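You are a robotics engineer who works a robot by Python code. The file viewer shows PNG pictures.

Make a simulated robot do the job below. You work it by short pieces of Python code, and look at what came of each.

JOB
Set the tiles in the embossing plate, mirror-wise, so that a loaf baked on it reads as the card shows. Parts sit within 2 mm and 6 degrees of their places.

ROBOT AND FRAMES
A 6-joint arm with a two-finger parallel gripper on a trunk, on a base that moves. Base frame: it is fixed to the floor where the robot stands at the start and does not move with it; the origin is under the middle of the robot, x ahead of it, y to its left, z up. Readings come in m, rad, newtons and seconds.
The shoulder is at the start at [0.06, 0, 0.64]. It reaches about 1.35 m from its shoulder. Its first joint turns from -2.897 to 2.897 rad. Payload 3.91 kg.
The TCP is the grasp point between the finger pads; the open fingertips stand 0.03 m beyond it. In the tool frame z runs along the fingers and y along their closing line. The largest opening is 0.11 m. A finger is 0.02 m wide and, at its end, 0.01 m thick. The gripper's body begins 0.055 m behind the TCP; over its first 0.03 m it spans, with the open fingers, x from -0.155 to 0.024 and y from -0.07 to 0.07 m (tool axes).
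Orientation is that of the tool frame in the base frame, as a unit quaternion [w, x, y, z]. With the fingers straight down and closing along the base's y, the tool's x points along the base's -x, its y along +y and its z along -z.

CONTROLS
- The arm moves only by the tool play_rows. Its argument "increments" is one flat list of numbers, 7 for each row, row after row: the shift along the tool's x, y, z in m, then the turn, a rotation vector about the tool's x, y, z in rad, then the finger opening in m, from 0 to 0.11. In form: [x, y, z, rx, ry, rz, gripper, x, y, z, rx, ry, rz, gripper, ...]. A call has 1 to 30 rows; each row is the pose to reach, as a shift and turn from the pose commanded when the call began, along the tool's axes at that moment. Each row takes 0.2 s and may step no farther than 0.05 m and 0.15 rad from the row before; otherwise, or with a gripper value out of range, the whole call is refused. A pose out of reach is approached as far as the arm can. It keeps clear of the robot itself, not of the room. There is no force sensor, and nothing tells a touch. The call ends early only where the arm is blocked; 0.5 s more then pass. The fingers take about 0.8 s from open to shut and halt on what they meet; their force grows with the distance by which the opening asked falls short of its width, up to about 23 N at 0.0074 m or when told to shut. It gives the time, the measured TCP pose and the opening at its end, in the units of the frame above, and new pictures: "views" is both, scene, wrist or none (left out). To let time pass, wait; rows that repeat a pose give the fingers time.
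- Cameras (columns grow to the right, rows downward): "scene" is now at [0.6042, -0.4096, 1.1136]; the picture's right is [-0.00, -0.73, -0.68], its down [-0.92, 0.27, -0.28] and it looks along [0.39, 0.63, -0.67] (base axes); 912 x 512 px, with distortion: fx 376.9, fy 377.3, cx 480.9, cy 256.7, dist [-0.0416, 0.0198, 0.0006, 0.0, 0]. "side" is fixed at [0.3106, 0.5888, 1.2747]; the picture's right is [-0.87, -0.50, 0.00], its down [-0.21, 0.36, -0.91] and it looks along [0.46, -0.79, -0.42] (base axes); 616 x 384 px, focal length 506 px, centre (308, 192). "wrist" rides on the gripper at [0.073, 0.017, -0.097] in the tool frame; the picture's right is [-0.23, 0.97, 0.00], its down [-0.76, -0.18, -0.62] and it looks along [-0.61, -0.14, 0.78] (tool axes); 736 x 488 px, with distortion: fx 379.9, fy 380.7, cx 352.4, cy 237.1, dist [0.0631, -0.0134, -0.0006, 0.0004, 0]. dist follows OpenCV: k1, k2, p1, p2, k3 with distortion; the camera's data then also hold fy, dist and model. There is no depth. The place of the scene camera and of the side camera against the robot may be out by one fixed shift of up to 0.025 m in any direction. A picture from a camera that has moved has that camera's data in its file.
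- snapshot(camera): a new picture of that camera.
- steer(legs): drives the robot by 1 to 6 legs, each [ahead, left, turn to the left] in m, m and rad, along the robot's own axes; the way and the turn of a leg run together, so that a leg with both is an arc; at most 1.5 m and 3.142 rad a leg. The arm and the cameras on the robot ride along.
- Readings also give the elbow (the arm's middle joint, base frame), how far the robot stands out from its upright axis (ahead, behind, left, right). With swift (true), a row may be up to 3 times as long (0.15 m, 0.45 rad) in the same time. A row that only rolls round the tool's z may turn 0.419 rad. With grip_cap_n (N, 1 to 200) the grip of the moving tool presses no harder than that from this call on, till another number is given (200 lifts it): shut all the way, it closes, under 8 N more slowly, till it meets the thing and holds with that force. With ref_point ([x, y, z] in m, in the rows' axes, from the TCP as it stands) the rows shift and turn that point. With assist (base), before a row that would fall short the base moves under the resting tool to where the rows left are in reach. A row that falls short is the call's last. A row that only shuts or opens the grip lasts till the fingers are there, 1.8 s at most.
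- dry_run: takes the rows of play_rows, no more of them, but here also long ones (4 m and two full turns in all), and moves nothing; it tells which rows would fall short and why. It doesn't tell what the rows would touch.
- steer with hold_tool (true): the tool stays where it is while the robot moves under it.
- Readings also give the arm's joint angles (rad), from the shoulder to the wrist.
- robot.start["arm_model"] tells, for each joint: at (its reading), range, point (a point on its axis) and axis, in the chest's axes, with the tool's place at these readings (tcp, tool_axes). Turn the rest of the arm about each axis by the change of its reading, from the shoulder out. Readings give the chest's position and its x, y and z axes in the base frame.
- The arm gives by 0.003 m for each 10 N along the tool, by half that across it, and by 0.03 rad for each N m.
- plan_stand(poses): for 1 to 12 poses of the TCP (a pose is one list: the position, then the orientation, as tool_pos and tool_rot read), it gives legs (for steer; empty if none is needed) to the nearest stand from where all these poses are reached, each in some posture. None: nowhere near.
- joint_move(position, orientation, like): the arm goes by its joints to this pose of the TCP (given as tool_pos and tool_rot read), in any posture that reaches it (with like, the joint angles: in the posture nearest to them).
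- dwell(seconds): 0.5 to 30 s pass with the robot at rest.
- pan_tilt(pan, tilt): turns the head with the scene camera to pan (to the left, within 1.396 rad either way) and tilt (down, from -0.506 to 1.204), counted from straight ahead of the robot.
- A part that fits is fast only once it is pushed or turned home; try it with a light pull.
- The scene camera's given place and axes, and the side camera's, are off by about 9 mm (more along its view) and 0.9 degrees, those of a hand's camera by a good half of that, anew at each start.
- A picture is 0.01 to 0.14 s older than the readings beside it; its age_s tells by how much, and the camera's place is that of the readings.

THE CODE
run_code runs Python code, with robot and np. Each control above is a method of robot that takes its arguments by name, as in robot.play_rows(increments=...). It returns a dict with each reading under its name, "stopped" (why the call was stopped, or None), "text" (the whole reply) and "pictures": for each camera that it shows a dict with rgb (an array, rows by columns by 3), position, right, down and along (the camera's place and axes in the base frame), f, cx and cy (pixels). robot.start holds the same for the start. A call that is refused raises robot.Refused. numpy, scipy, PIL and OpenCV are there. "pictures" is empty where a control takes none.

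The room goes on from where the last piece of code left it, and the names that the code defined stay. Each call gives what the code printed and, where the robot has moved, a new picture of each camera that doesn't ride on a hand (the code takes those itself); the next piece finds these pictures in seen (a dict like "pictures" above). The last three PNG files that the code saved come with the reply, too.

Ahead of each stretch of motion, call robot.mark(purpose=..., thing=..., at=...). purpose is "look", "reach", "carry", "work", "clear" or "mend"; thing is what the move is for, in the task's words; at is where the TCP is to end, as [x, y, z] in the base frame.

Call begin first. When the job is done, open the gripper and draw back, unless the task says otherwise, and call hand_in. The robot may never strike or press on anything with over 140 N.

Request:
begin()

```text
The code runs in /workdir/runs/start0.
clock: 0.0
tool_pos: [0.4464, -0.4828, 1.062]
tool_rot: [0.0, 0.0, 1.0, 0.0]
width: 0.1102
joint angles: [0.897, 0.037, 0.0, 1.548, 0.0, 1.555, -0.897]
elbow: [0.1028, -0.0531, 1.2303]
robot x, y, heading: [0.0003, 0.0008, 0.004]
stands out: [0.604, 0.305, 0.305, 0.553]
chest position: [0.0622, -0.0012, 0.6386]
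chest axes: [[1.0, 0.0, -0.0024], [0.0, 1.0, 0.0018], [0.0024, -0.0018, 1.0]]
head pan, tilt: [0.754, -0.4]
at 0 s; pictures: scene, side
```

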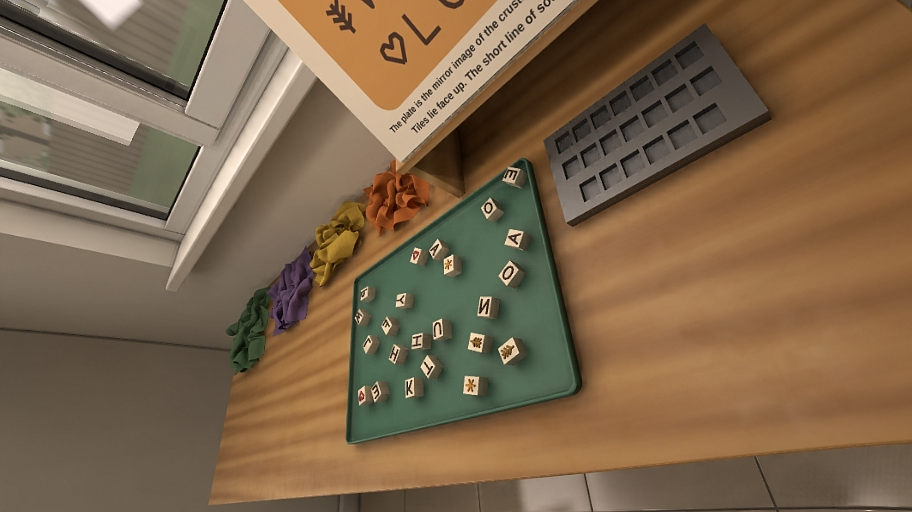

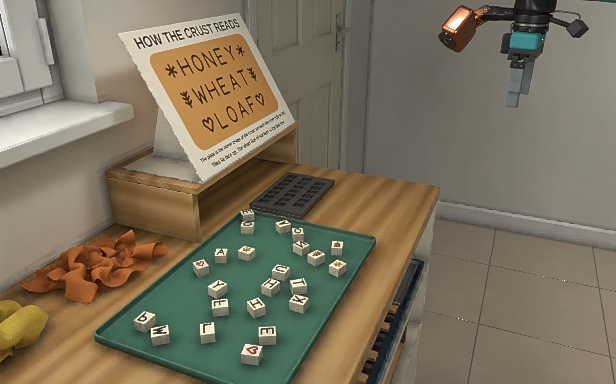

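```python
import cv2, json
from PIL import Image
st=robot.start
for k,v in st.items():
    if k!='pictures': print(k, ':', v)
for n,p in st['pictures'].items():
    print(n,{k:(v if k!='rgb' else v.shape) for k,v in p.items()})
def save(img,name,s=1,box=None):
    if box is not None:
        img=img[box[1]:box[3],box[0]:box[2]]
    if s!=1: img=cv2.resize(img,None,fx=s,fy=s,interpolation=cv2.INTER_CUBIC)
    Image.fromarray(img).save(name)
save(st['pictures']['side']['rgb'],'card.png',5,(110,0,340,230))
save(st['pictures']['scene']['rgb'],'tray.png',4,(330,140,600,450))
w=robot.snapshot(camera='wrist')
print({k:(v if k!='pictures' else None) for k,v in w.items()})
p=w['pictures']['wrist'];print({k:(v if k!='rgb' else v.shape) for k,v in p.items()})
save(p['rgb'],'w.png',1.5)
```

```text
stopped : None
text : clock: 0.0
tool_pos: [0.4464, -0.4828, 1.062]
tool_rot: [0.0, 0.0, 1.0, 0.0]
width: 0.1102
joint angles: [0.897, 0.037, 0.0, 1.548, 0.0, 1.555, -0.897]
elbow: [0.1028, -0.0531, 1.2303]
robot x, y, heading: [0.0003, 0.0008, 0.004]
stands out: [0.604, 0.305, 0.305, 0.553]
chest position: [0.0622, -0.0012, 0.6386]
chest axes: [[1.0, 0.0, -0.0024], [0.0, 1.0, 0.0018], [0.0024, -0.0018, 1.0]]
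head pan, tilt: [0.754, -0.4]
clock : 0.0
tool_pos : [0.4464, -0.4828, 1.062]
tool_rot : [0.0, 0.0, 1.0, 0.0]
width : 0.1102
joint angles : [0.897, 0.037, 0.0, 1.548, 0.0, 1.555, -0.897]
elbow : [0.1028, -0.0531, 1.2303]
robot x, y, heading : [0.0003, 0.0008, 0.004]
stands out : [0.604, 0.305, 0.305, 0.553]
chest position : [0.0622, -0.0012, 0.6386]
chest axes : [[1.0, 0.0, -0.0024], [0.0, 1.0, 0.0018], [0.0024, -0.0018, 1.0]]
head pan, tilt : [0.754, -0.4]
arm_model : {'at': [0.8978, 0.0363, 0.0, 1.54758, 0.00087, 1.55596, -0.89745], 'range': [[-2.86234, 2.86234], [-1.46608, 2.05949], [0.0, 0.0], [0.03491, 2.56563], [-2.86234, 2.86234], [-2.00713, 2.00713], [-3.00197, 3.00197]], 'point': [[-0.0012, 0.0009, -0.1493], [-0.0015, 0.0011, 0.0007], [0.0021, -0.0036, 0.1784], [0.0393, -0.0508, 0.5916], [0.1487, -0.1881, 0.636], [0.3806, -0.4791, 0.6322], [0.3809, -0.4792, 0.5622]], 'axis': [[0.0024, -0.0018, -1.0], [0.782, 0.6233, 0.0007], [0.0, 0.0, 0.0], [0.782, 0.6233, 0.0007], [0.6233, -0.7819, -0.0102], [0.782, 0.6233, 0.0015], [0.0041, -0.0027, -1.0]], 'slides': [False, False, False, False, False, False, False], 'tcp': [0.3815, -0.4796, 0.4272], 'tool_axes': [[-1.0, 0.0004, -0.0041], [0.0004, 1.0, -0.0027], [0.0041, -0.0027, -1.0]]}
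scene {'position': array([ 0.6042, -0.4096,  1.1136]), 'right': array([-7.000e-04, -7.287e-01, -6.849e-01]), 'down': array([-0.9215,  0.2665, -0.2826]), 'along': array([ 0.3884,  0.6309, -0.6716]), 'f': 376.9, 'cx': 480.9, 'cy': 256.7, 'fy': 377.3, 'dist': array([-0.0416,  0.0198,  0.0006,  0.    ,  0.    ]), 'model': 'radial', 'age_s': 0.053, 'rgb': (512, 912, 3)}
wrist {'position': array([ 0.3731, -0.4663,  1.1582]), 'right': array([0.2291, 0.9735, 0.0011]), 'down': array([ 0.7607, -0.1797,  0.6237]), 'along': array([ 0.6073, -0.1421, -0.7816]), 'f': 379.9, 'cx': 352.4, 'cy': 237.1, 'fy': 380.7, 'dist': array([ 0.0631, -0.0134, -0.0006,  0.0004,  0.    ]), 'model': 'radial', 'age_s': 0.047, 'rgb': (488, 736, 3)}
side {'position': array([0.3106, 0.5888, 1.2747]), 'right': array([-0.8659, -0.5003,  0.    ]), 'down': array([-0.2077,  0.3595, -0.9098]), 'along': array([ 0.4551, -0.7877, -0.4152]), 'f': 505.8, 'cx': 308.0, 'cy': 192.0, 'age_s': 0.04, 'rgb': (384, 616, 3)}
{'stopped': None, 'text': 'taken', 'taken': '', 'pictures': None}
{'position': array([ 0.3731, -0.4663,  1.1582]), 'right': array([0.2291, 0.9735, 0.0011]), 'down': array([ 0.7607, -0.1797,  0.6237]), 'along': array([ 0.6073, -0.1421, -0.7816]), 'f': 379.9, 'cx': 352.4, 'cy': 237.1, 'fy': 380.7, 'dist': array([ 0.0631, -0.0134, -0.0006,  0.0004,  0.    ]), 'model': 'radial', 'age_s': 0.047, 'rgb': (488, 736, 3)}
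at 0 s; pictures: card.png, tray.png, w.png
```

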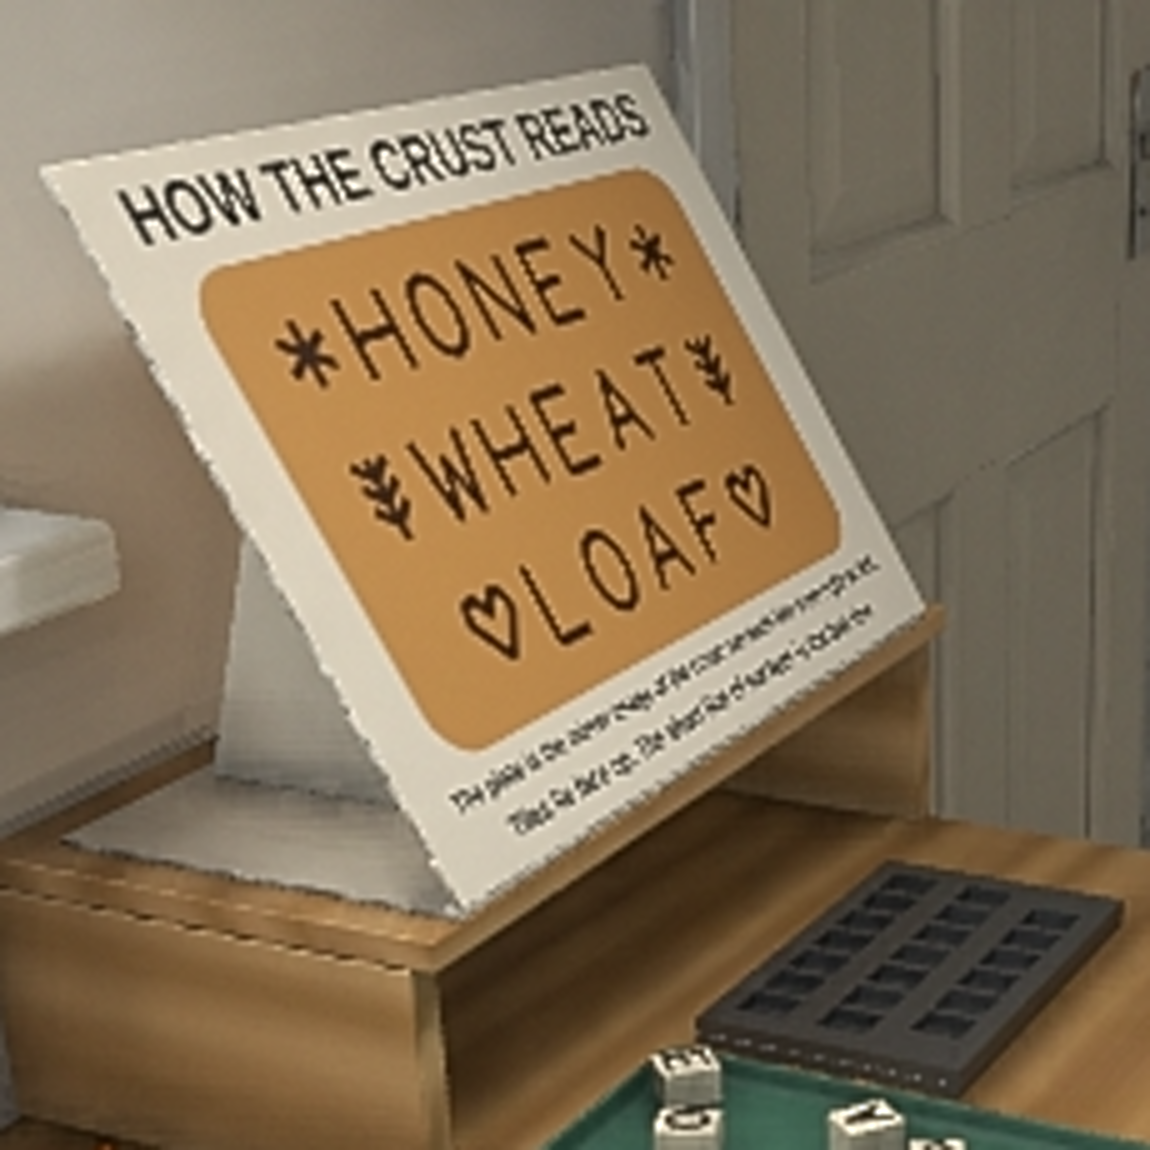

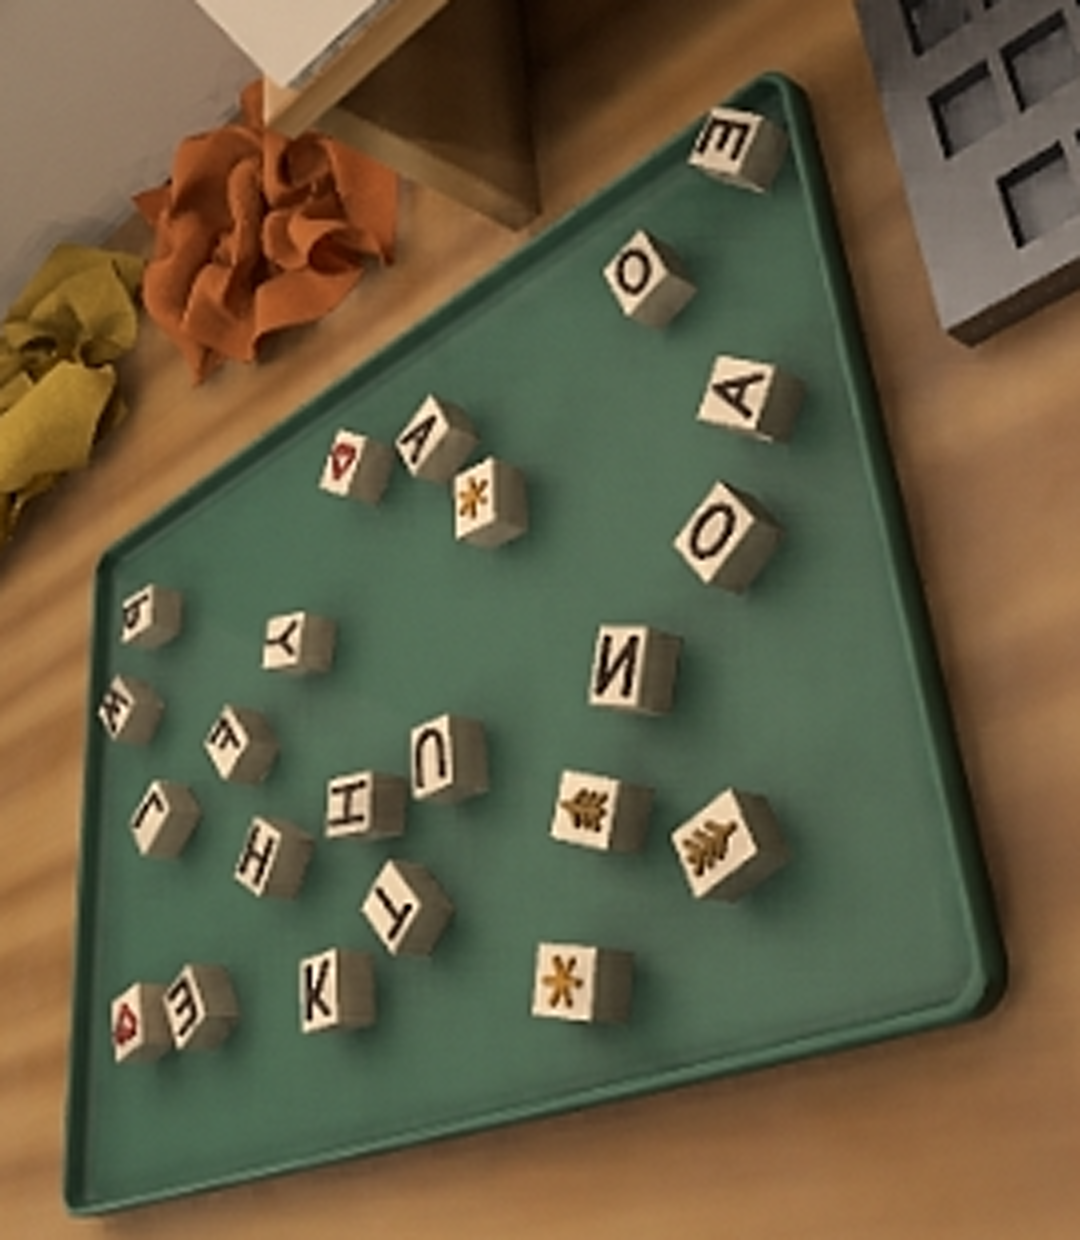

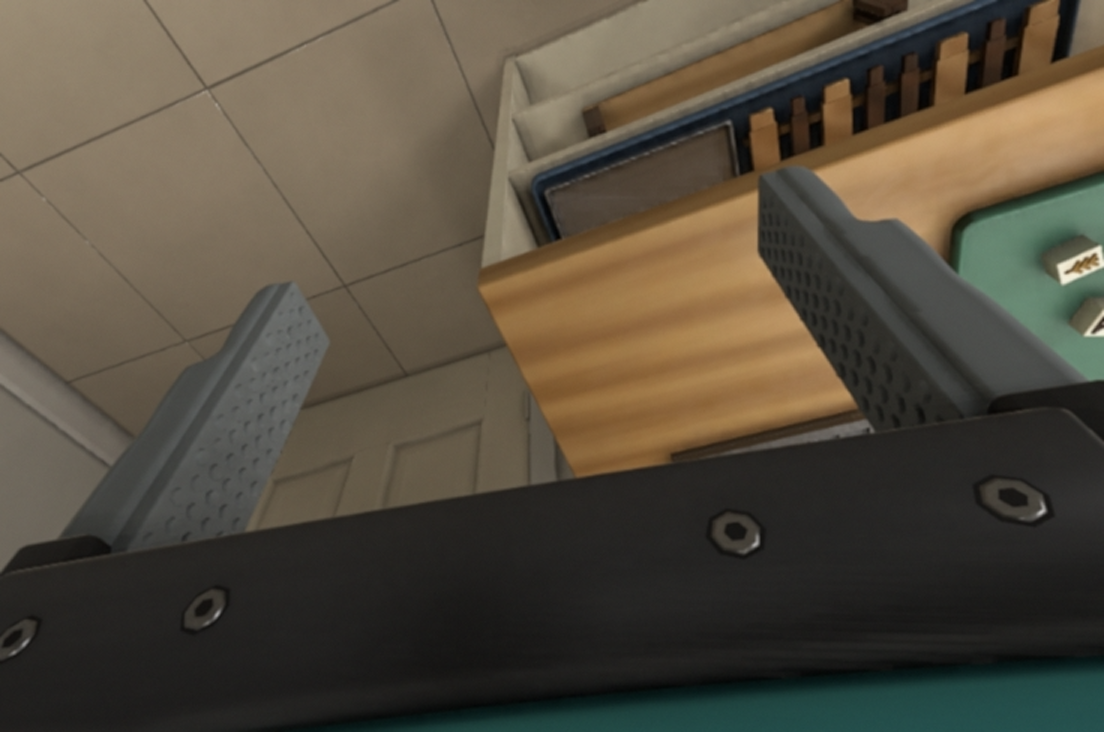

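```python
from scipy.spatial.transform import Rotation as Rot
from scipy.optimize import least_squares
np.set_printoptions(precision=4,suppress=True,linewidth=160)
def KD(p):
    K=np.array([[p['f'],0,p['cx']],[0,p.get('fy',p['f']),p['cy']],[0,0,1.]])
    return K,np.array(p.get('dist',np.zeros(5)),float)
def Rc(p):
    M=np.array([p['right'],p['down'],p['along']]).T
    U,_,V=np.linalg.svd(M); return U@V
def rays(p,uv):
    K,D=KD(p); uv=np.array(uv,float).reshape(-1,1,2)
    n=cv2.undistortPointsIter(uv,K,D,None,None,(3,50,1e-9)).reshape(-1,2)
    d=np.c_[n,np.ones(len(n))]@Rc(p).T
    return d/np.linalg.norm(d,axis=1)[:,None]
def proj(p,X):
    K,D=KD(p); X=np.array(X,float).reshape(-1,3)
    c=(X-p['position'])@Rc(p)
    x=c[:,0]/c[:,2];y=c[:,1]/c[:,2];r2=x*x+y*y
    f=1+D[0]*r2+D[1]*r2**2+D[4]*r2**3
    xd=x*f+2*D[2]*x*y+D[3]*(r2+2*x*x); yd=y*f+D[2]*(r2+2*y*y)+2*D[3]*x*y
    return np.c_[K[0,0]*xd+K[0,2],K[1,1]*yd+K[1,2]]
def onz(p,uv,z):
    d=rays(p,uv); t=(z-p['position'][2])/d[:,2]
    return p['position']+d*t[:,None]
def tri(obs):
    A=np.zeros((3,3));b=np.zeros(3);L=[]
    for p,uv in obs:
        d=rays(p,uv)[0];M=np.eye(3)-np.outer(d,d);A+=M;b+=M@p['position'];L.append((M,p['position']))
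    X=np.linalg.solve(A,b)
    return X,[np.linalg.norm(M@(X-o)) for M,o in L]
S0=st['pictures']['scene'];D0=st['pictures']['side'];W0=st['pictures']['wrist']
save(S0['rgb'],'a.png',5,(530,10,790,240))
save(D0['rgb'],'b.png',4,(85,160,395,384))
for n,a,b in [('E',(511,174),(247,213)),('heart',(361,396),(252,349)),('L',(367,345),(207,327)),('Y',(400,300),(218,286)),('P',(364,293),(145,318)),('star',(471,386),(338,265)),('shelfcorner',(397,167),(198,190)),('plate',(567,222),(302,215))]:
    print(n,tri([(S0,a),(D0,b)]))
```

```text
E (array([ 0.8897, -0.1623,  0.7958]), [np.float64(0.002156971675672445), np.float64(0.002156971675672105)])
heart (array([0.6386, 0.1588, 0.7898]), [np.float64(0.008619963730505121), np.float64(0.008619963730505267)])
L (array([0.7184, 0.1574, 0.7915]), [np.float64(0.009770928561138767), np.float64(0.009770928561138462)])
Y (array([0.774 , 0.0696, 0.7918]), [np.float64(0.0059559283456098585), np.float64(0.005955928345609766)])
P (array([0.8126, 0.188 , 0.7913]), [np.float64(0.008300596290002498), np.float64(0.008300596290002326)])
star (array([ 0.638 , -0.0887,  0.7906]), [np.float64(0.0032722293627636227), np.float64(0.0032722293627635035)])
shelfcorner (array([ 0.9094, -0.0447,  0.8899]), [np.float64(0.0019195068049995888), np.float64(0.0019195068049997867)])
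plate (array([ 0.7979, -0.23  ,  0.7861]), [np.float64(0.00047616205985821677), np.float64(0.0004761620598580832)])
at 0 s; pictures: a.png, b.png
```

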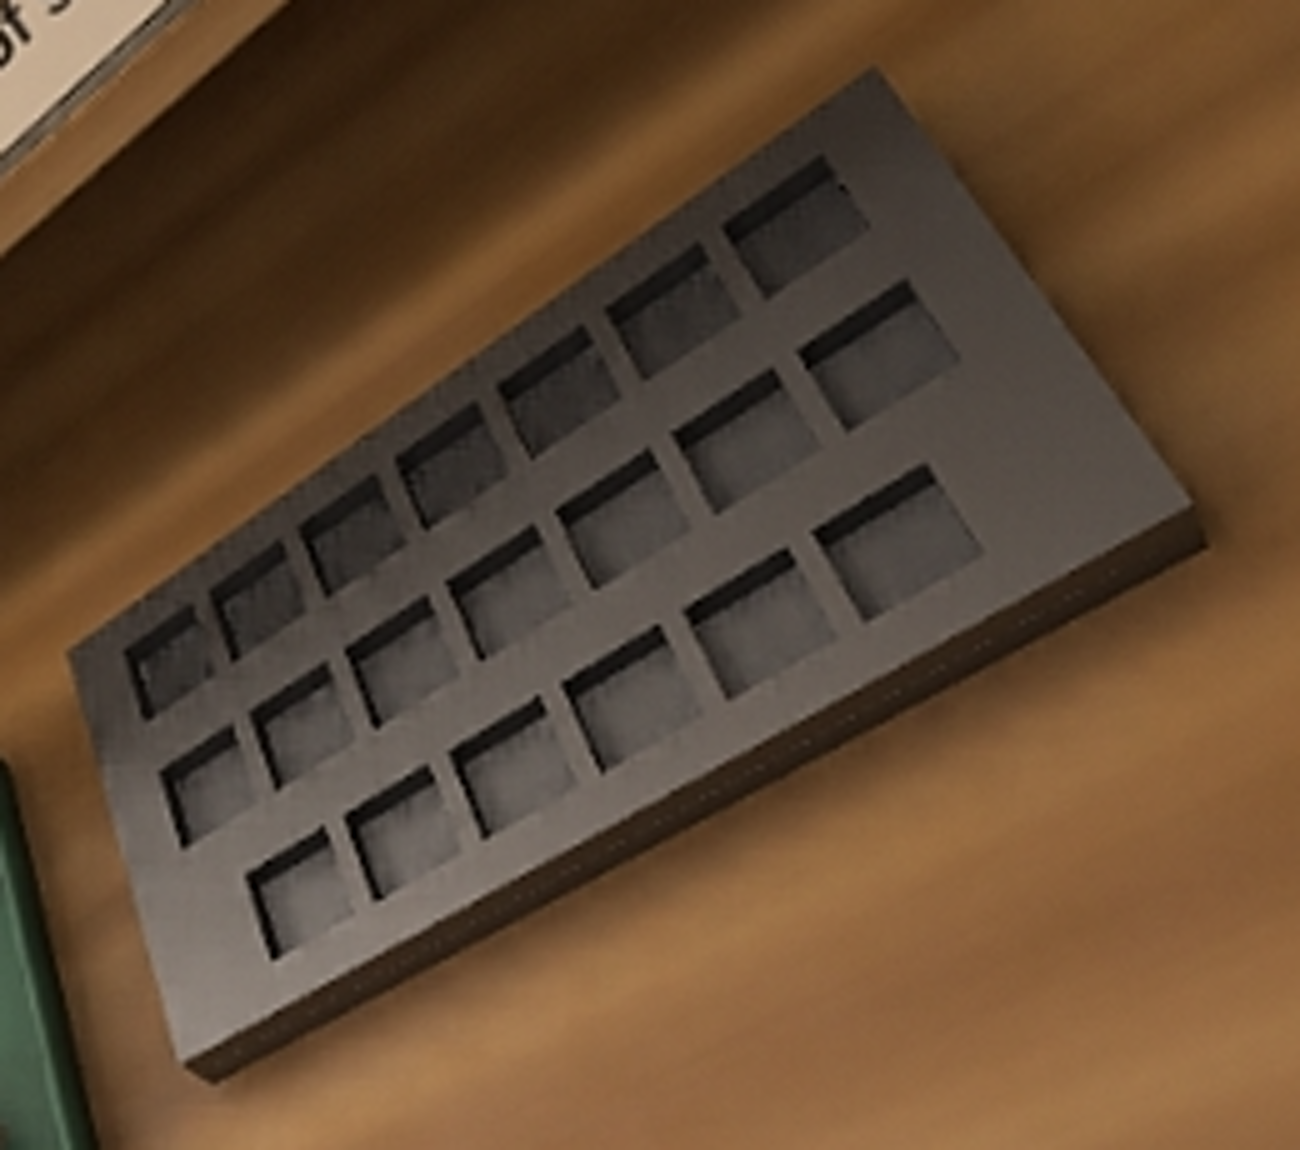

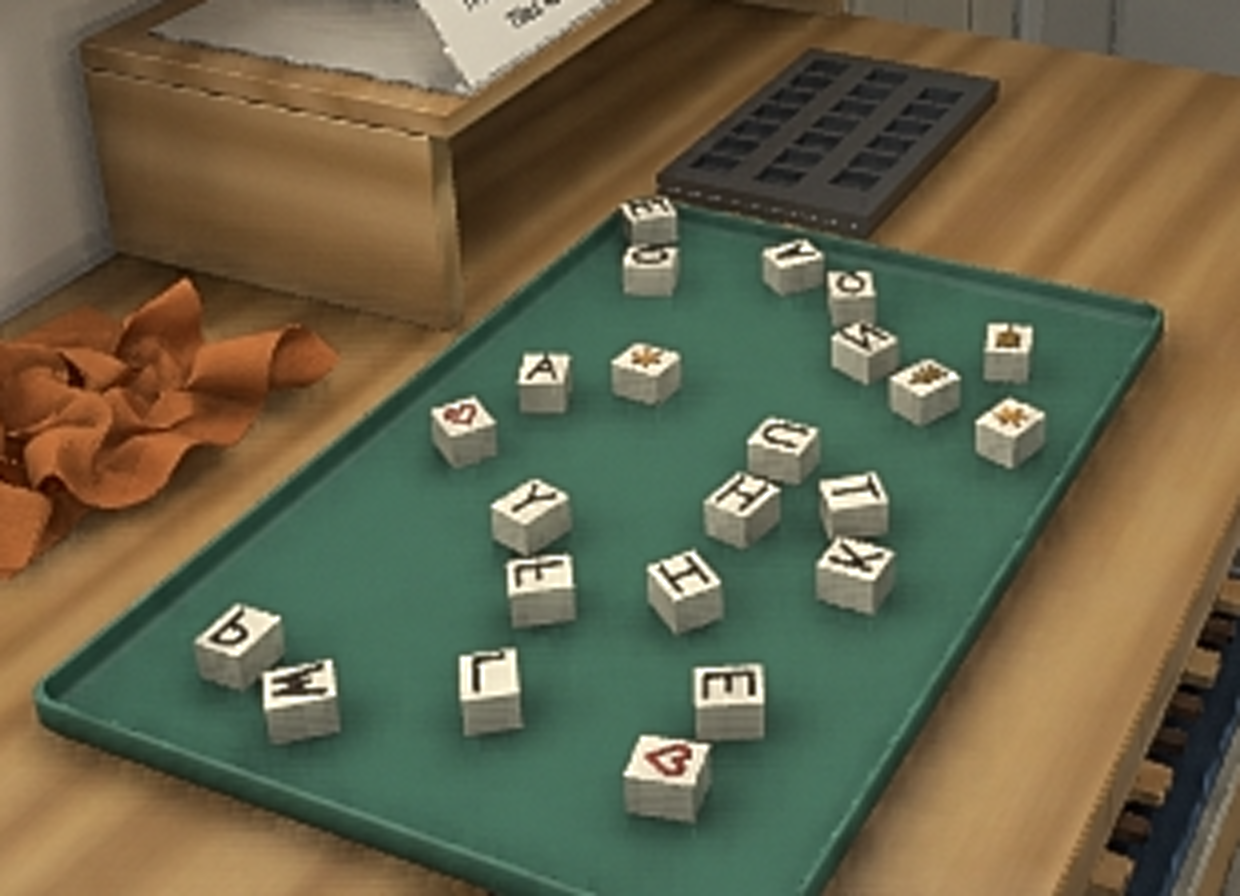

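```python
def ortho(p,z,x0,x1,y0,y1,res=0.0005,grid=None):
    xs=np.arange(x1,x0,-res);ys=np.arange(y1,y0,-res)
    Y,X=np.meshgrid(ys,xs)
    P=np.c_[X.ravel(),Y.ravel(),np.full(X.size,z)]
    uv=proj(p,P).astype(np.float32)
    c=(P-p['position'])@Rc(p)
    bad=(c[:,2]<=0.01)|(np.hypot(c[:,0],c[:,1])>1.6*c[:,2])
    uv[bad]=-100
    im=cv2.remap(p['rgb'],uv[:,0].reshape(X.shape),uv[:,1].reshape(X.shape),cv2.INTER_CUBIC)
    if grid:
        im=im.copy()
        for x in np.arange(np.ceil(x0/grid)*grid,x1,grid):
            r=int(round((x1-x)/res));cv2.line(im,(0,r),(12,r),(255,255,255),1);cv2.putText(im,'%.2f'%x,(14,r+4),0,0.4,(255,255,255),1)
        for y in np.arange(np.ceil(y0/grid)*grid,y1,grid):
            c_=int(round((y1-y)/res));cv2.line(im,(c_,0),(c_,12),(255,255,255),1);cv2.putText(im,'%.2f'%y,(c_-15,24),0,0.4,(255,255,255),1)
    return im
save(ortho(S0,0.792,0.55,1.0,-0.5,0.26,0.0005,0.05),'a.png')
save(ortho(D0,0.792,0.55,1.0,-0.5,0.26,0.0005,0.05),'b.png')
for n,a,b in [('shelf foot',(463,197),(199,242)),('shelf top corner',(397,163),(197,193))]:
    print(n,tri([(S0,a),(D0,b)]))
print(onz(D0,[(197,193),(299,121),(108,170),(203,182),(294,121)],0.885))
```

```text
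shelf foot (array([ 0.9188, -0.0469,  0.7726]), [np.float64(0.005915909513977807), np.float64(0.0059159095139777055)])
shelf top corner (array([ 0.9141, -0.0439,  0.8867]), [np.float64(0.00198579911944187), np.float64(0.001985799119441921)])
[[ 0.9131 -0.0441  0.885 ]
 [ 0.9879 -0.5353  0.885 ]
 [ 1.1474 -0.0394  0.885 ]
 [ 0.9375 -0.0891  0.885 ]
 [ 0.9995 -0.5286  0.885 ]]
at 0 s; pictures: a.png, b.png
```

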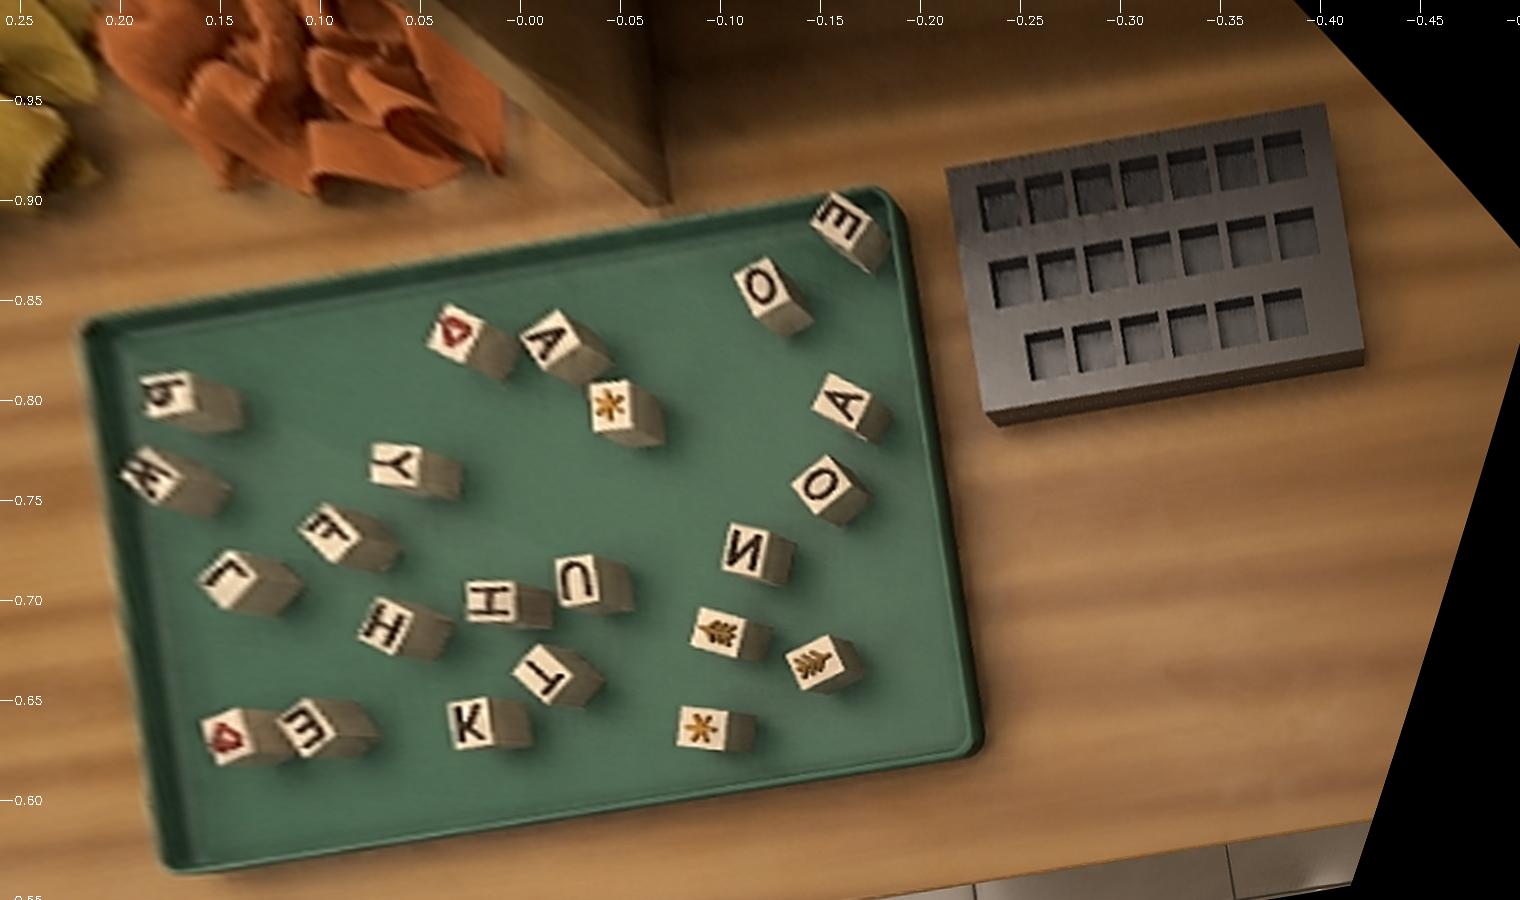

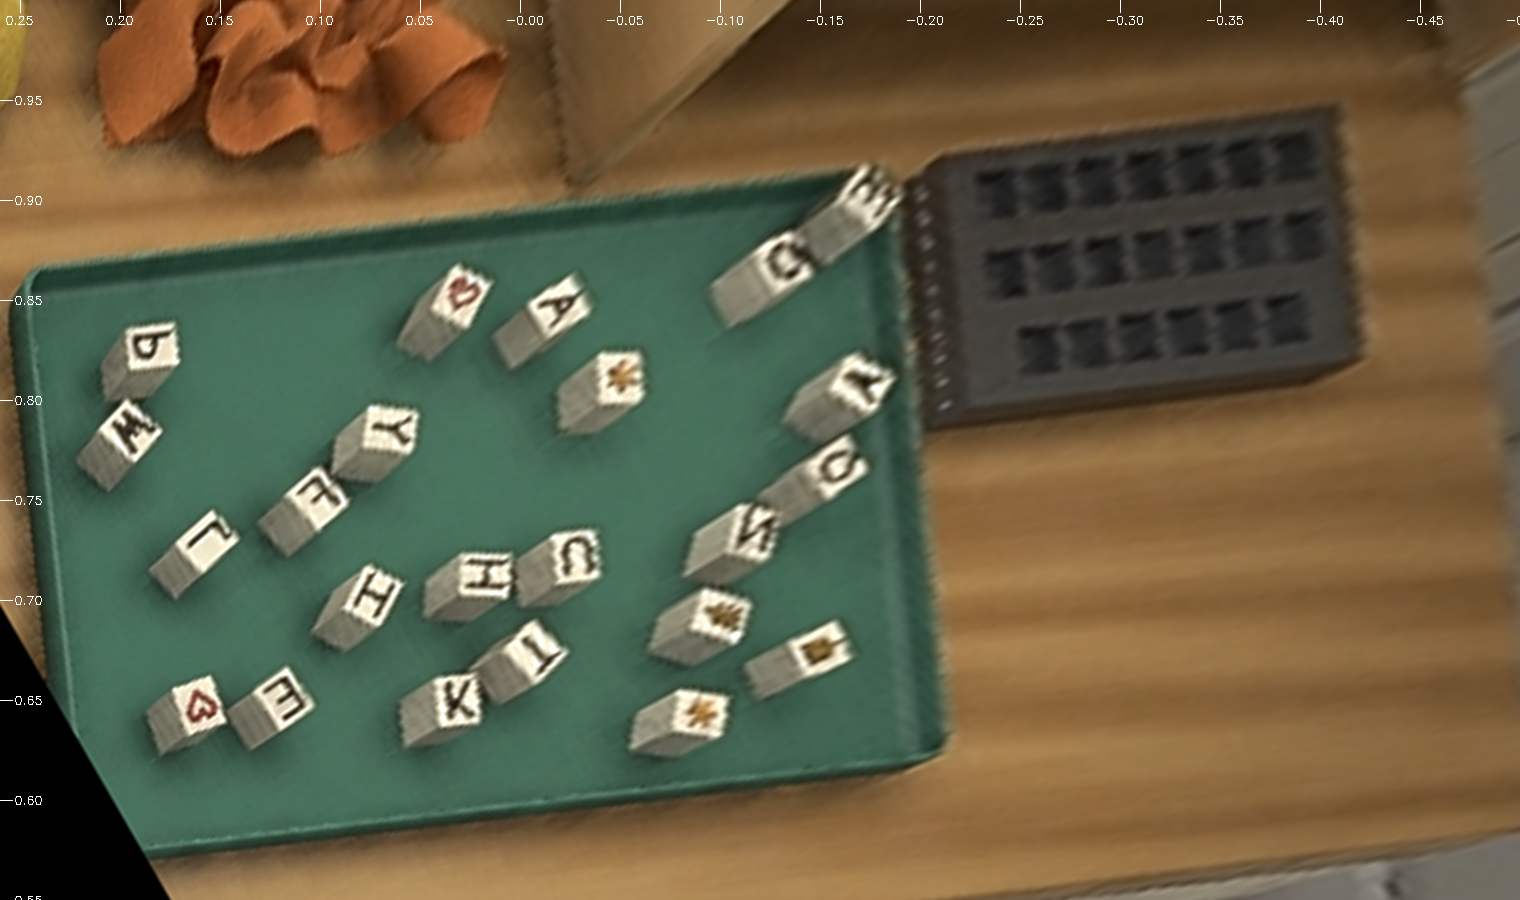

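```python
save(D0['rgb'],'a.png',6,(425,0,616,125))
print('scene cam in side',proj(D0,S0['position']),'wrist',proj(D0,W0['position']),'tcp',proj(D0,[0.4464,-0.4828,1.062]))
save(S0['rgb'],'b.png',4,(350,0,650,230))
print(onz(S0,[(397,163),(500,84),(597,2)],0.885))
# wrist camera: finger features in the tool frame
Wt=dict(W0);Rt=Rot.from_quat([0,1,0,0]).as_matrix();pt=np.array(st['tool_pos'])
print('wrist cam in tool',Rt.T@(W0['position']-pt));print(Rt.T@Rc(W0))
print('scene cam in tool',Rt.T@(S0['position']-pt));print(Rt.T@Rc(S0))
def toolray(uv): return (Rt.T@(W0['position']-pt)),rays(W0,uv)@Rt
o,d=toolray(np.array([(290,283),(328,343),(760,175),(758,252),(262,287),(808,168),(5,572),(1060,408),(550,488),(1100,450)])/1.5)
for dd in d:
    print('z=.03',o+dd*(0.03-o[2])/dd[2],'z=-.055',o+dd*(-0.055-o[2])/dd[2],'x=.024',o+dd*(0.024-o[0])/dd[0])
```

```text
scene cam in side [[433.6874  51.9167]] wrist [[571.9053  32.5046]] tcp [[520.9094  80.1087]]
[[ 0.9199 -0.0384  0.885 ]
 [ 0.9272 -0.2229  0.885 ]
 [ 0.9418 -0.3373  0.885 ]]
wrist cam in tool [ 0.0733  0.0165 -0.0962]
[[-0.2291 -0.7607 -0.6073]
 [ 0.9734 -0.1797 -0.1421]
 [-0.0011 -0.6237  0.7816]]
scene cam in tool [-0.1578  0.0732 -0.0516]
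[[ 0.0007  0.9215 -0.3884]
 [-0.7287  0.2665  0.6309]
 [ 0.6849  0.2826  0.6716]]
z=.03 [ 0.0122 -0.0601  0.03  ] z=-.055 [ 0.0533 -0.0085 -0.055 ] x=.024 [ 0.024  -0.0453  0.0056]
z=.03 [-0.0077 -0.0594  0.03  ] z=-.055 [ 0.0469 -0.0083 -0.055 ] x=.024 [ 0.024  -0.0297 -0.0194]
z=.03 [0.0135 0.0557 0.03  ] z=-.055 [ 0.0538  0.0293 -0.055 ] x=.024 [0.024  0.0488 0.0078]
z=.03 [-0.0061  0.0557  0.03  ] z=-.055 [ 0.0474  0.0293 -0.055 ] x=.024 [ 0.024   0.0408 -0.0179]
z=.03 [ 0.0126 -0.0676  0.03  ] z=-.055 [ 0.0535 -0.0109 -0.055 ] x=.024 [ 0.024  -0.0518  0.0064]
z=.03 [0.0126 0.0658 0.03  ] z=-.055 [ 0.0535  0.0326 -0.055 ] x=.024 [0.024  0.0565 0.0062]
z=.03 [-0.0815 -0.2248  0.03  ] z=-.055 [ 0.0228 -0.0623 -0.055 ] x=.024 [ 0.024  -0.0604 -0.056 ]
z=.03 [-0.0796  0.1404  0.03  ] z=-.055 [ 0.0234  0.0569 -0.055 ] x=.024 [ 0.024   0.0564 -0.0555]
z=.03 [-0.0834 -0.0126  0.03  ] z=-.055 [ 0.0221  0.007  -0.055 ] x=.024 [ 0.024   0.0073 -0.0565]
z=.03 [-0.1019  0.1572  0.03  ] z=-.055 [ 0.0161  0.0624 -0.055 ] x=.024 [ 0.024   0.0561 -0.0607]
at 0 s; pictures: a.png, b.png
```

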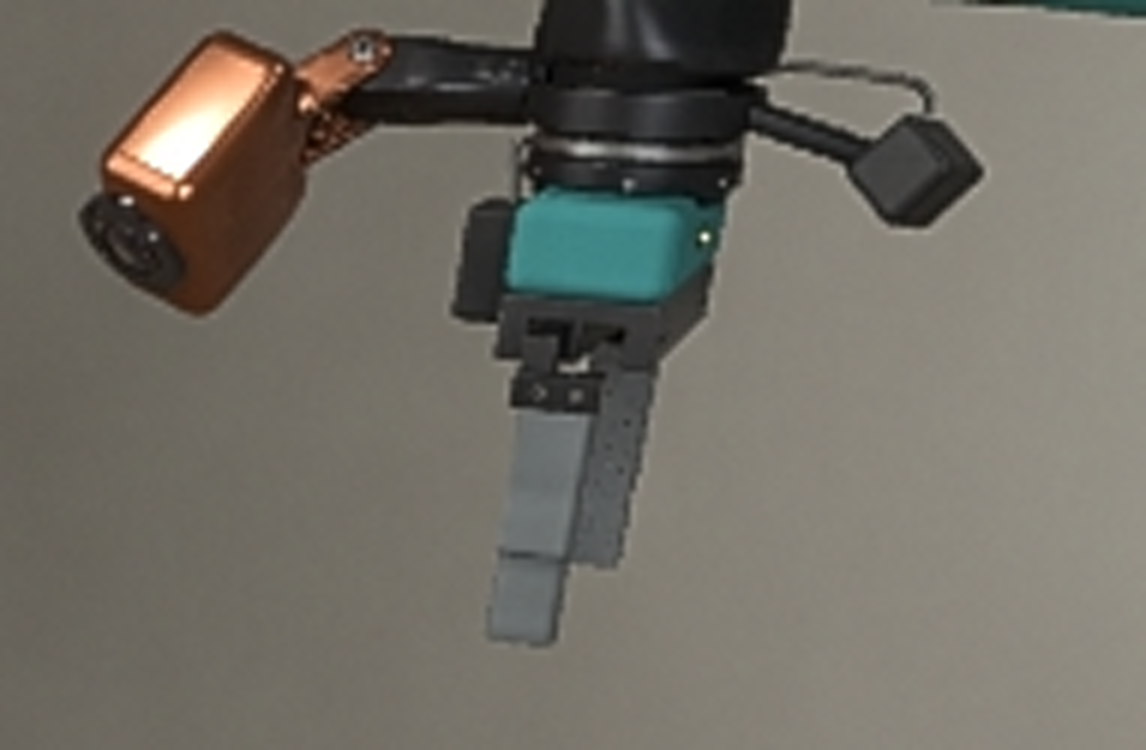

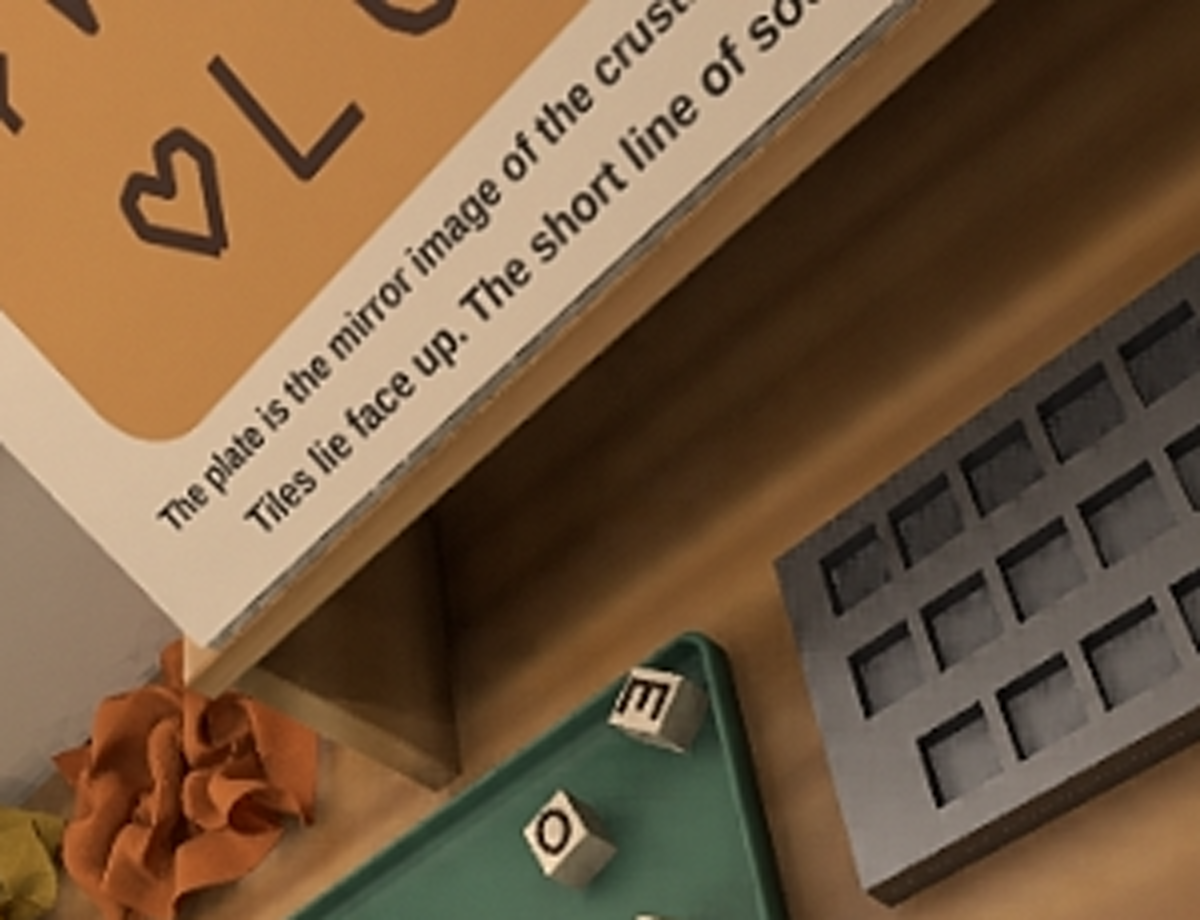

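```python
# socket corners picked in the 5x crop (530,10)
def c5(p): return (np.array(p,float)+0.5)/5-0.5+np.array([530,10])
pl=c5([(68,653),(876,65),(1194,503),(181,1062)])
print('plate top',onz(S0,pl,0.783))
print('foot',[ (z,onz(S0,c5([(1210,545),(213,1085)]),z)) for z in (0.772,0.770,0.768)])
def c4(p): return (np.array(p,float)+0.5)/4-0.5+np.array([350,0])
print('shelf foot',onz(S0,c4([(443,792),(460,775)]),0.770))
for z in (0.88,0.885,0.89):
    print(z,'top edge',onz(S0,c4([(200,660),(560,333),(925,0)]),z).round(4).tolist(),'card bottom',onz(S0,c4([(205,645),(905,0)]),z).round(4).tolist())
for z in (0.87,0.875,0.88):
    print(z,'low edge',onz(S0,c4([(188,692),(215,695),(262,662),(995,0)]),z).round(4).tolist())
save(S0['rgb'],'b.png',10,(380,120,480,210))
save(D0['rgb'],'a.png',8,(180,105,340,255))
```

```text
plate top [[ 0.9238 -0.2072  0.783 ]
 [ 0.9583 -0.4024  0.783 ]
 [ 0.8322 -0.4224  0.783 ]
 [ 0.7997 -0.2271  0.783 ]]
foot [(0.772, array([[ 0.8307, -0.4228,  0.772 ],
       [ 0.7978, -0.2284,  0.772 ]])), (0.77, array([[ 0.832 , -0.4229,  0.77  ],
       [ 0.7989, -0.2273,  0.77  ]])), (0.768, array([[ 0.8333, -0.4229,  0.768 ],
       [ 0.8   , -0.2262,  0.768 ]]))]
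shelf foot [[ 0.9146 -0.0434  0.77  ]
 [ 0.9182 -0.0526  0.77  ]]
0.88 top edge [[0.9204, -0.0374, 0.88], [0.9472, -0.2038, 0.88], [0.9677, -0.3215, 0.88]] card bottom [[0.9256, -0.0395, 0.88], [0.9729, -0.3167, 0.88]]
0.885 top edge [[0.9136, -0.0453, 0.885], [0.9399, -0.2082, 0.885], [0.9599, -0.3234, 0.885]] card bottom [[0.9187, -0.0474, 0.885], [0.965, -0.3187, 0.885]]
0.89 top edge [[0.9069, -0.0533, 0.89], [0.9325, -0.2126, 0.89], [0.9522, -0.3252, 0.89]] card bottom [[0.9118, -0.0554, 0.89], [0.9571, -0.3206, 0.89]]
0.87 low edge [[0.923, -0.0158, 0.87], [0.9131, -0.0333, 0.87], [0.9136, -0.0596, 0.87], [0.9657, -0.3342, 0.87]]
0.875 low edge [[0.9164, -0.0239, 0.875], [0.9068, -0.041, 0.875], [0.9072, -0.0668, 0.875], [0.9583, -0.3357, 0.875]]
0.88 low edge [[0.9099, -0.032, 0.88], [0.9004, -0.0487, 0.88], [0.9009, -0.074, 0.88], [0.9508, -0.3373, 0.88]]
at 0 s; pictures: b.png, a.png
```

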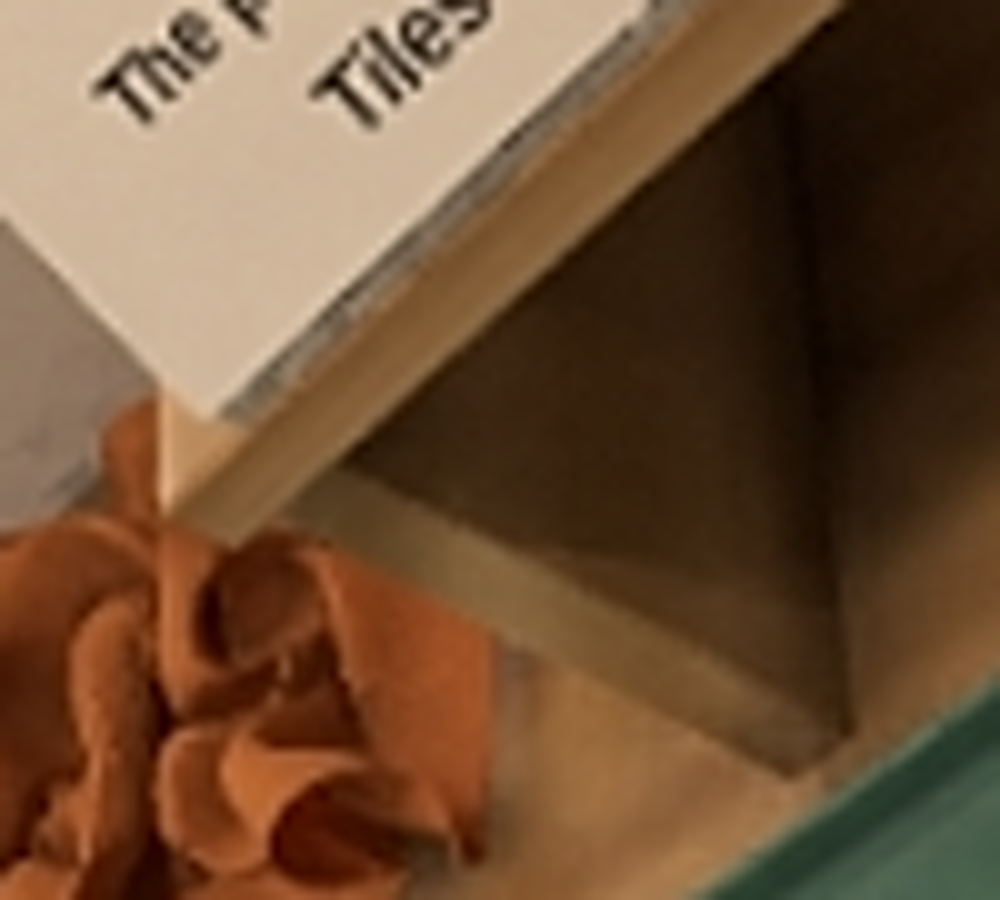

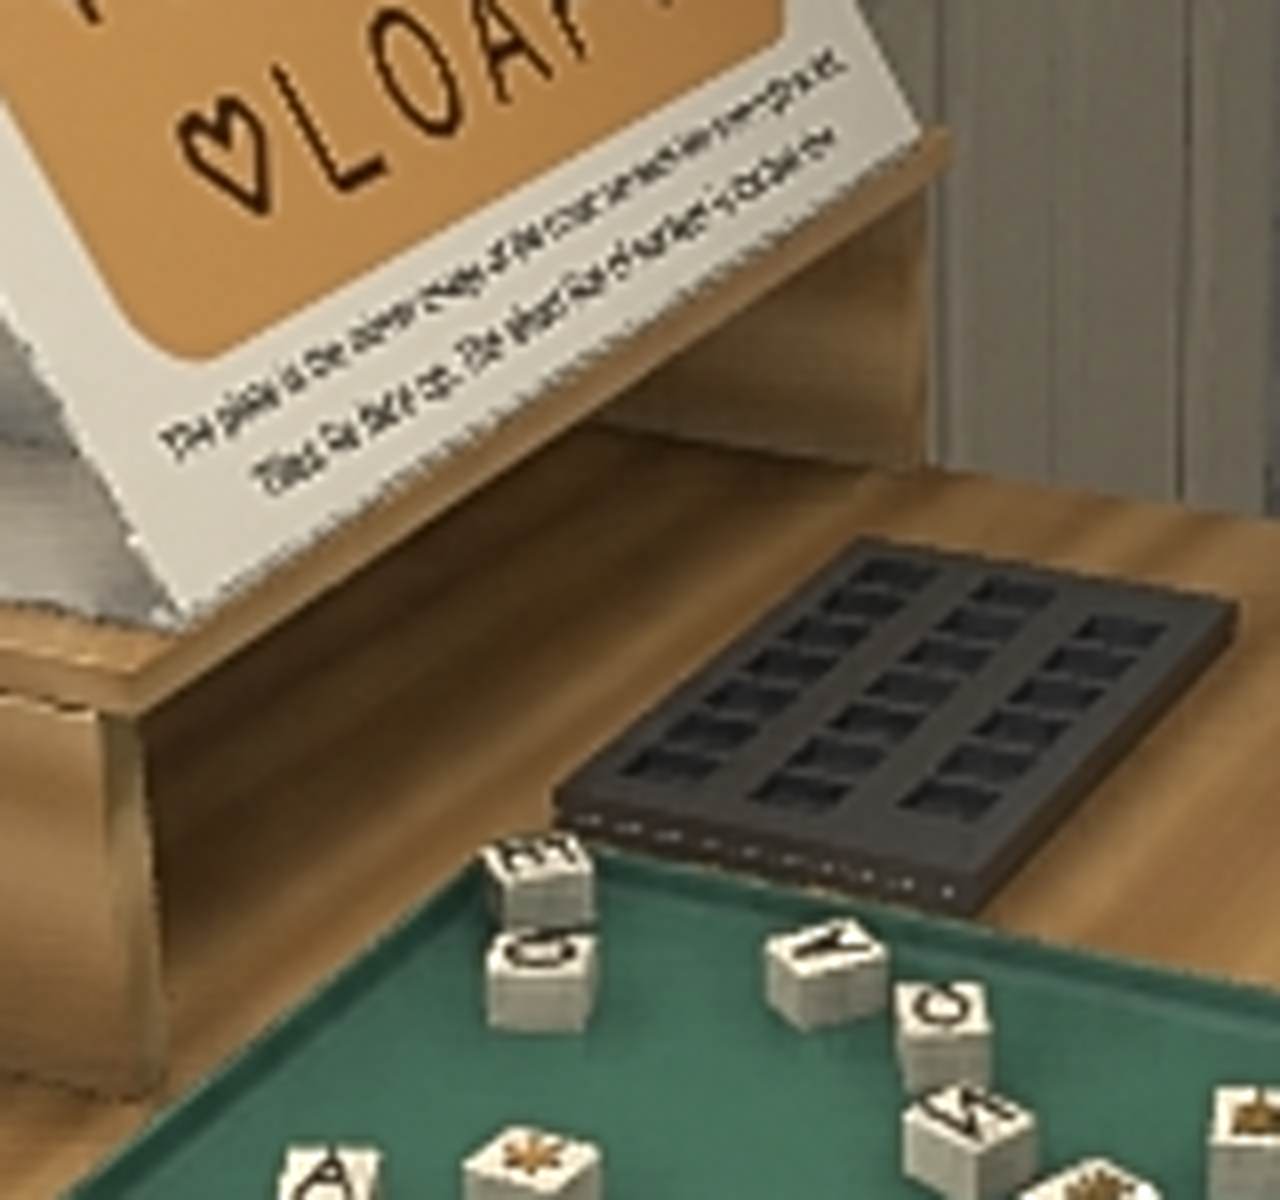

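```python
def px2xy(c,r): return (1.0-r*0.0005,0.26-c*0.0005)
T0={'E1':(839,215),'O1':(761,286),'A1':(841,402),'O2':(822,485),'N':(745,549),'wh1':(718,632),'wh2':(813,663),'st1':(702,728),'st2':(609,404),'A2':(549,339),'he1':(455,332),
 'U':(576,581),'H1':(489,601),'T':(544,677),'K':(469,724),'H2':(386,627),'E2':(305,727),'he2':(226,738),'L':(226,577),'F':(328,531),'Y':(394,465),'W':(149,474),'P':(166,394)}
T0={k:px2xy(*v) for k,v in T0.items()}
ims=[]
for k,(x,y) in T0.items():
    im=ortho(S0,0.792,x-0.022,x+0.022,y-0.022,y+0.022,0.0002)[:220,:220].copy()
    cv2.putText(im,k,(3,16),0,0.6,(255,255,0),2);ims.append(im)
ims.append(np.zeros_like(ims[0]))
save(np.vstack([np.hstack(ims[i*6:i*6+6]) for i in range(4)]),'a.png')
# rectified card
src=np.float32([(118,33),(239,12.6),(295,121.5),(202,182)]);dst=np.float32([(0,0),(1200,0),(1200,860),(0,860)])
save(cv2.warpPerspective(D0['rgb'],cv2.getPerspectiveTransform(src,dst),(1200,860),flags=cv2.INTER_CUBIC),'b.png')
print(T0)
```

```text
{'E1': (0.8925, -0.15949999999999998), 'O1': (0.857, -0.1205), 'A1': (0.7989999999999999, -0.16049999999999998), 'O2': (0.7575000000000001, -0.15100000000000002), 'N': (0.7255, -0.11249999999999999), 'wh1': (0.6839999999999999, -0.09899999999999998), 'wh2': (0.6685, -0.14650000000000002), 'st1': (0.636, -0.09100000000000003), 'st2': (0.798, -0.044499999999999984), 'A2': (0.8305, -0.014500000000000013), 'he1': (0.834, 0.0325), 'U': (0.7095, -0.028000000000000025), 'H1': (0.6995, 0.015500000000000014), 'T': (0.6615, -0.01200000000000001), 'K': (0.638, 0.025499999999999995), 'H2': (0.6865, 0.067), 'E2': (0.6365000000000001, 0.10750000000000001), 'he2': (0.631, 0.14700000000000002), 'L': (0.7115, 0.14700000000000002), 'F': (0.7344999999999999, 0.096), 'Y': (0.7675, 0.063), 'W': (0.763, 0.1855),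 'P': (0.8029999999999999, 0.177)}
at 0 s; pictures: a.png, b.png
```

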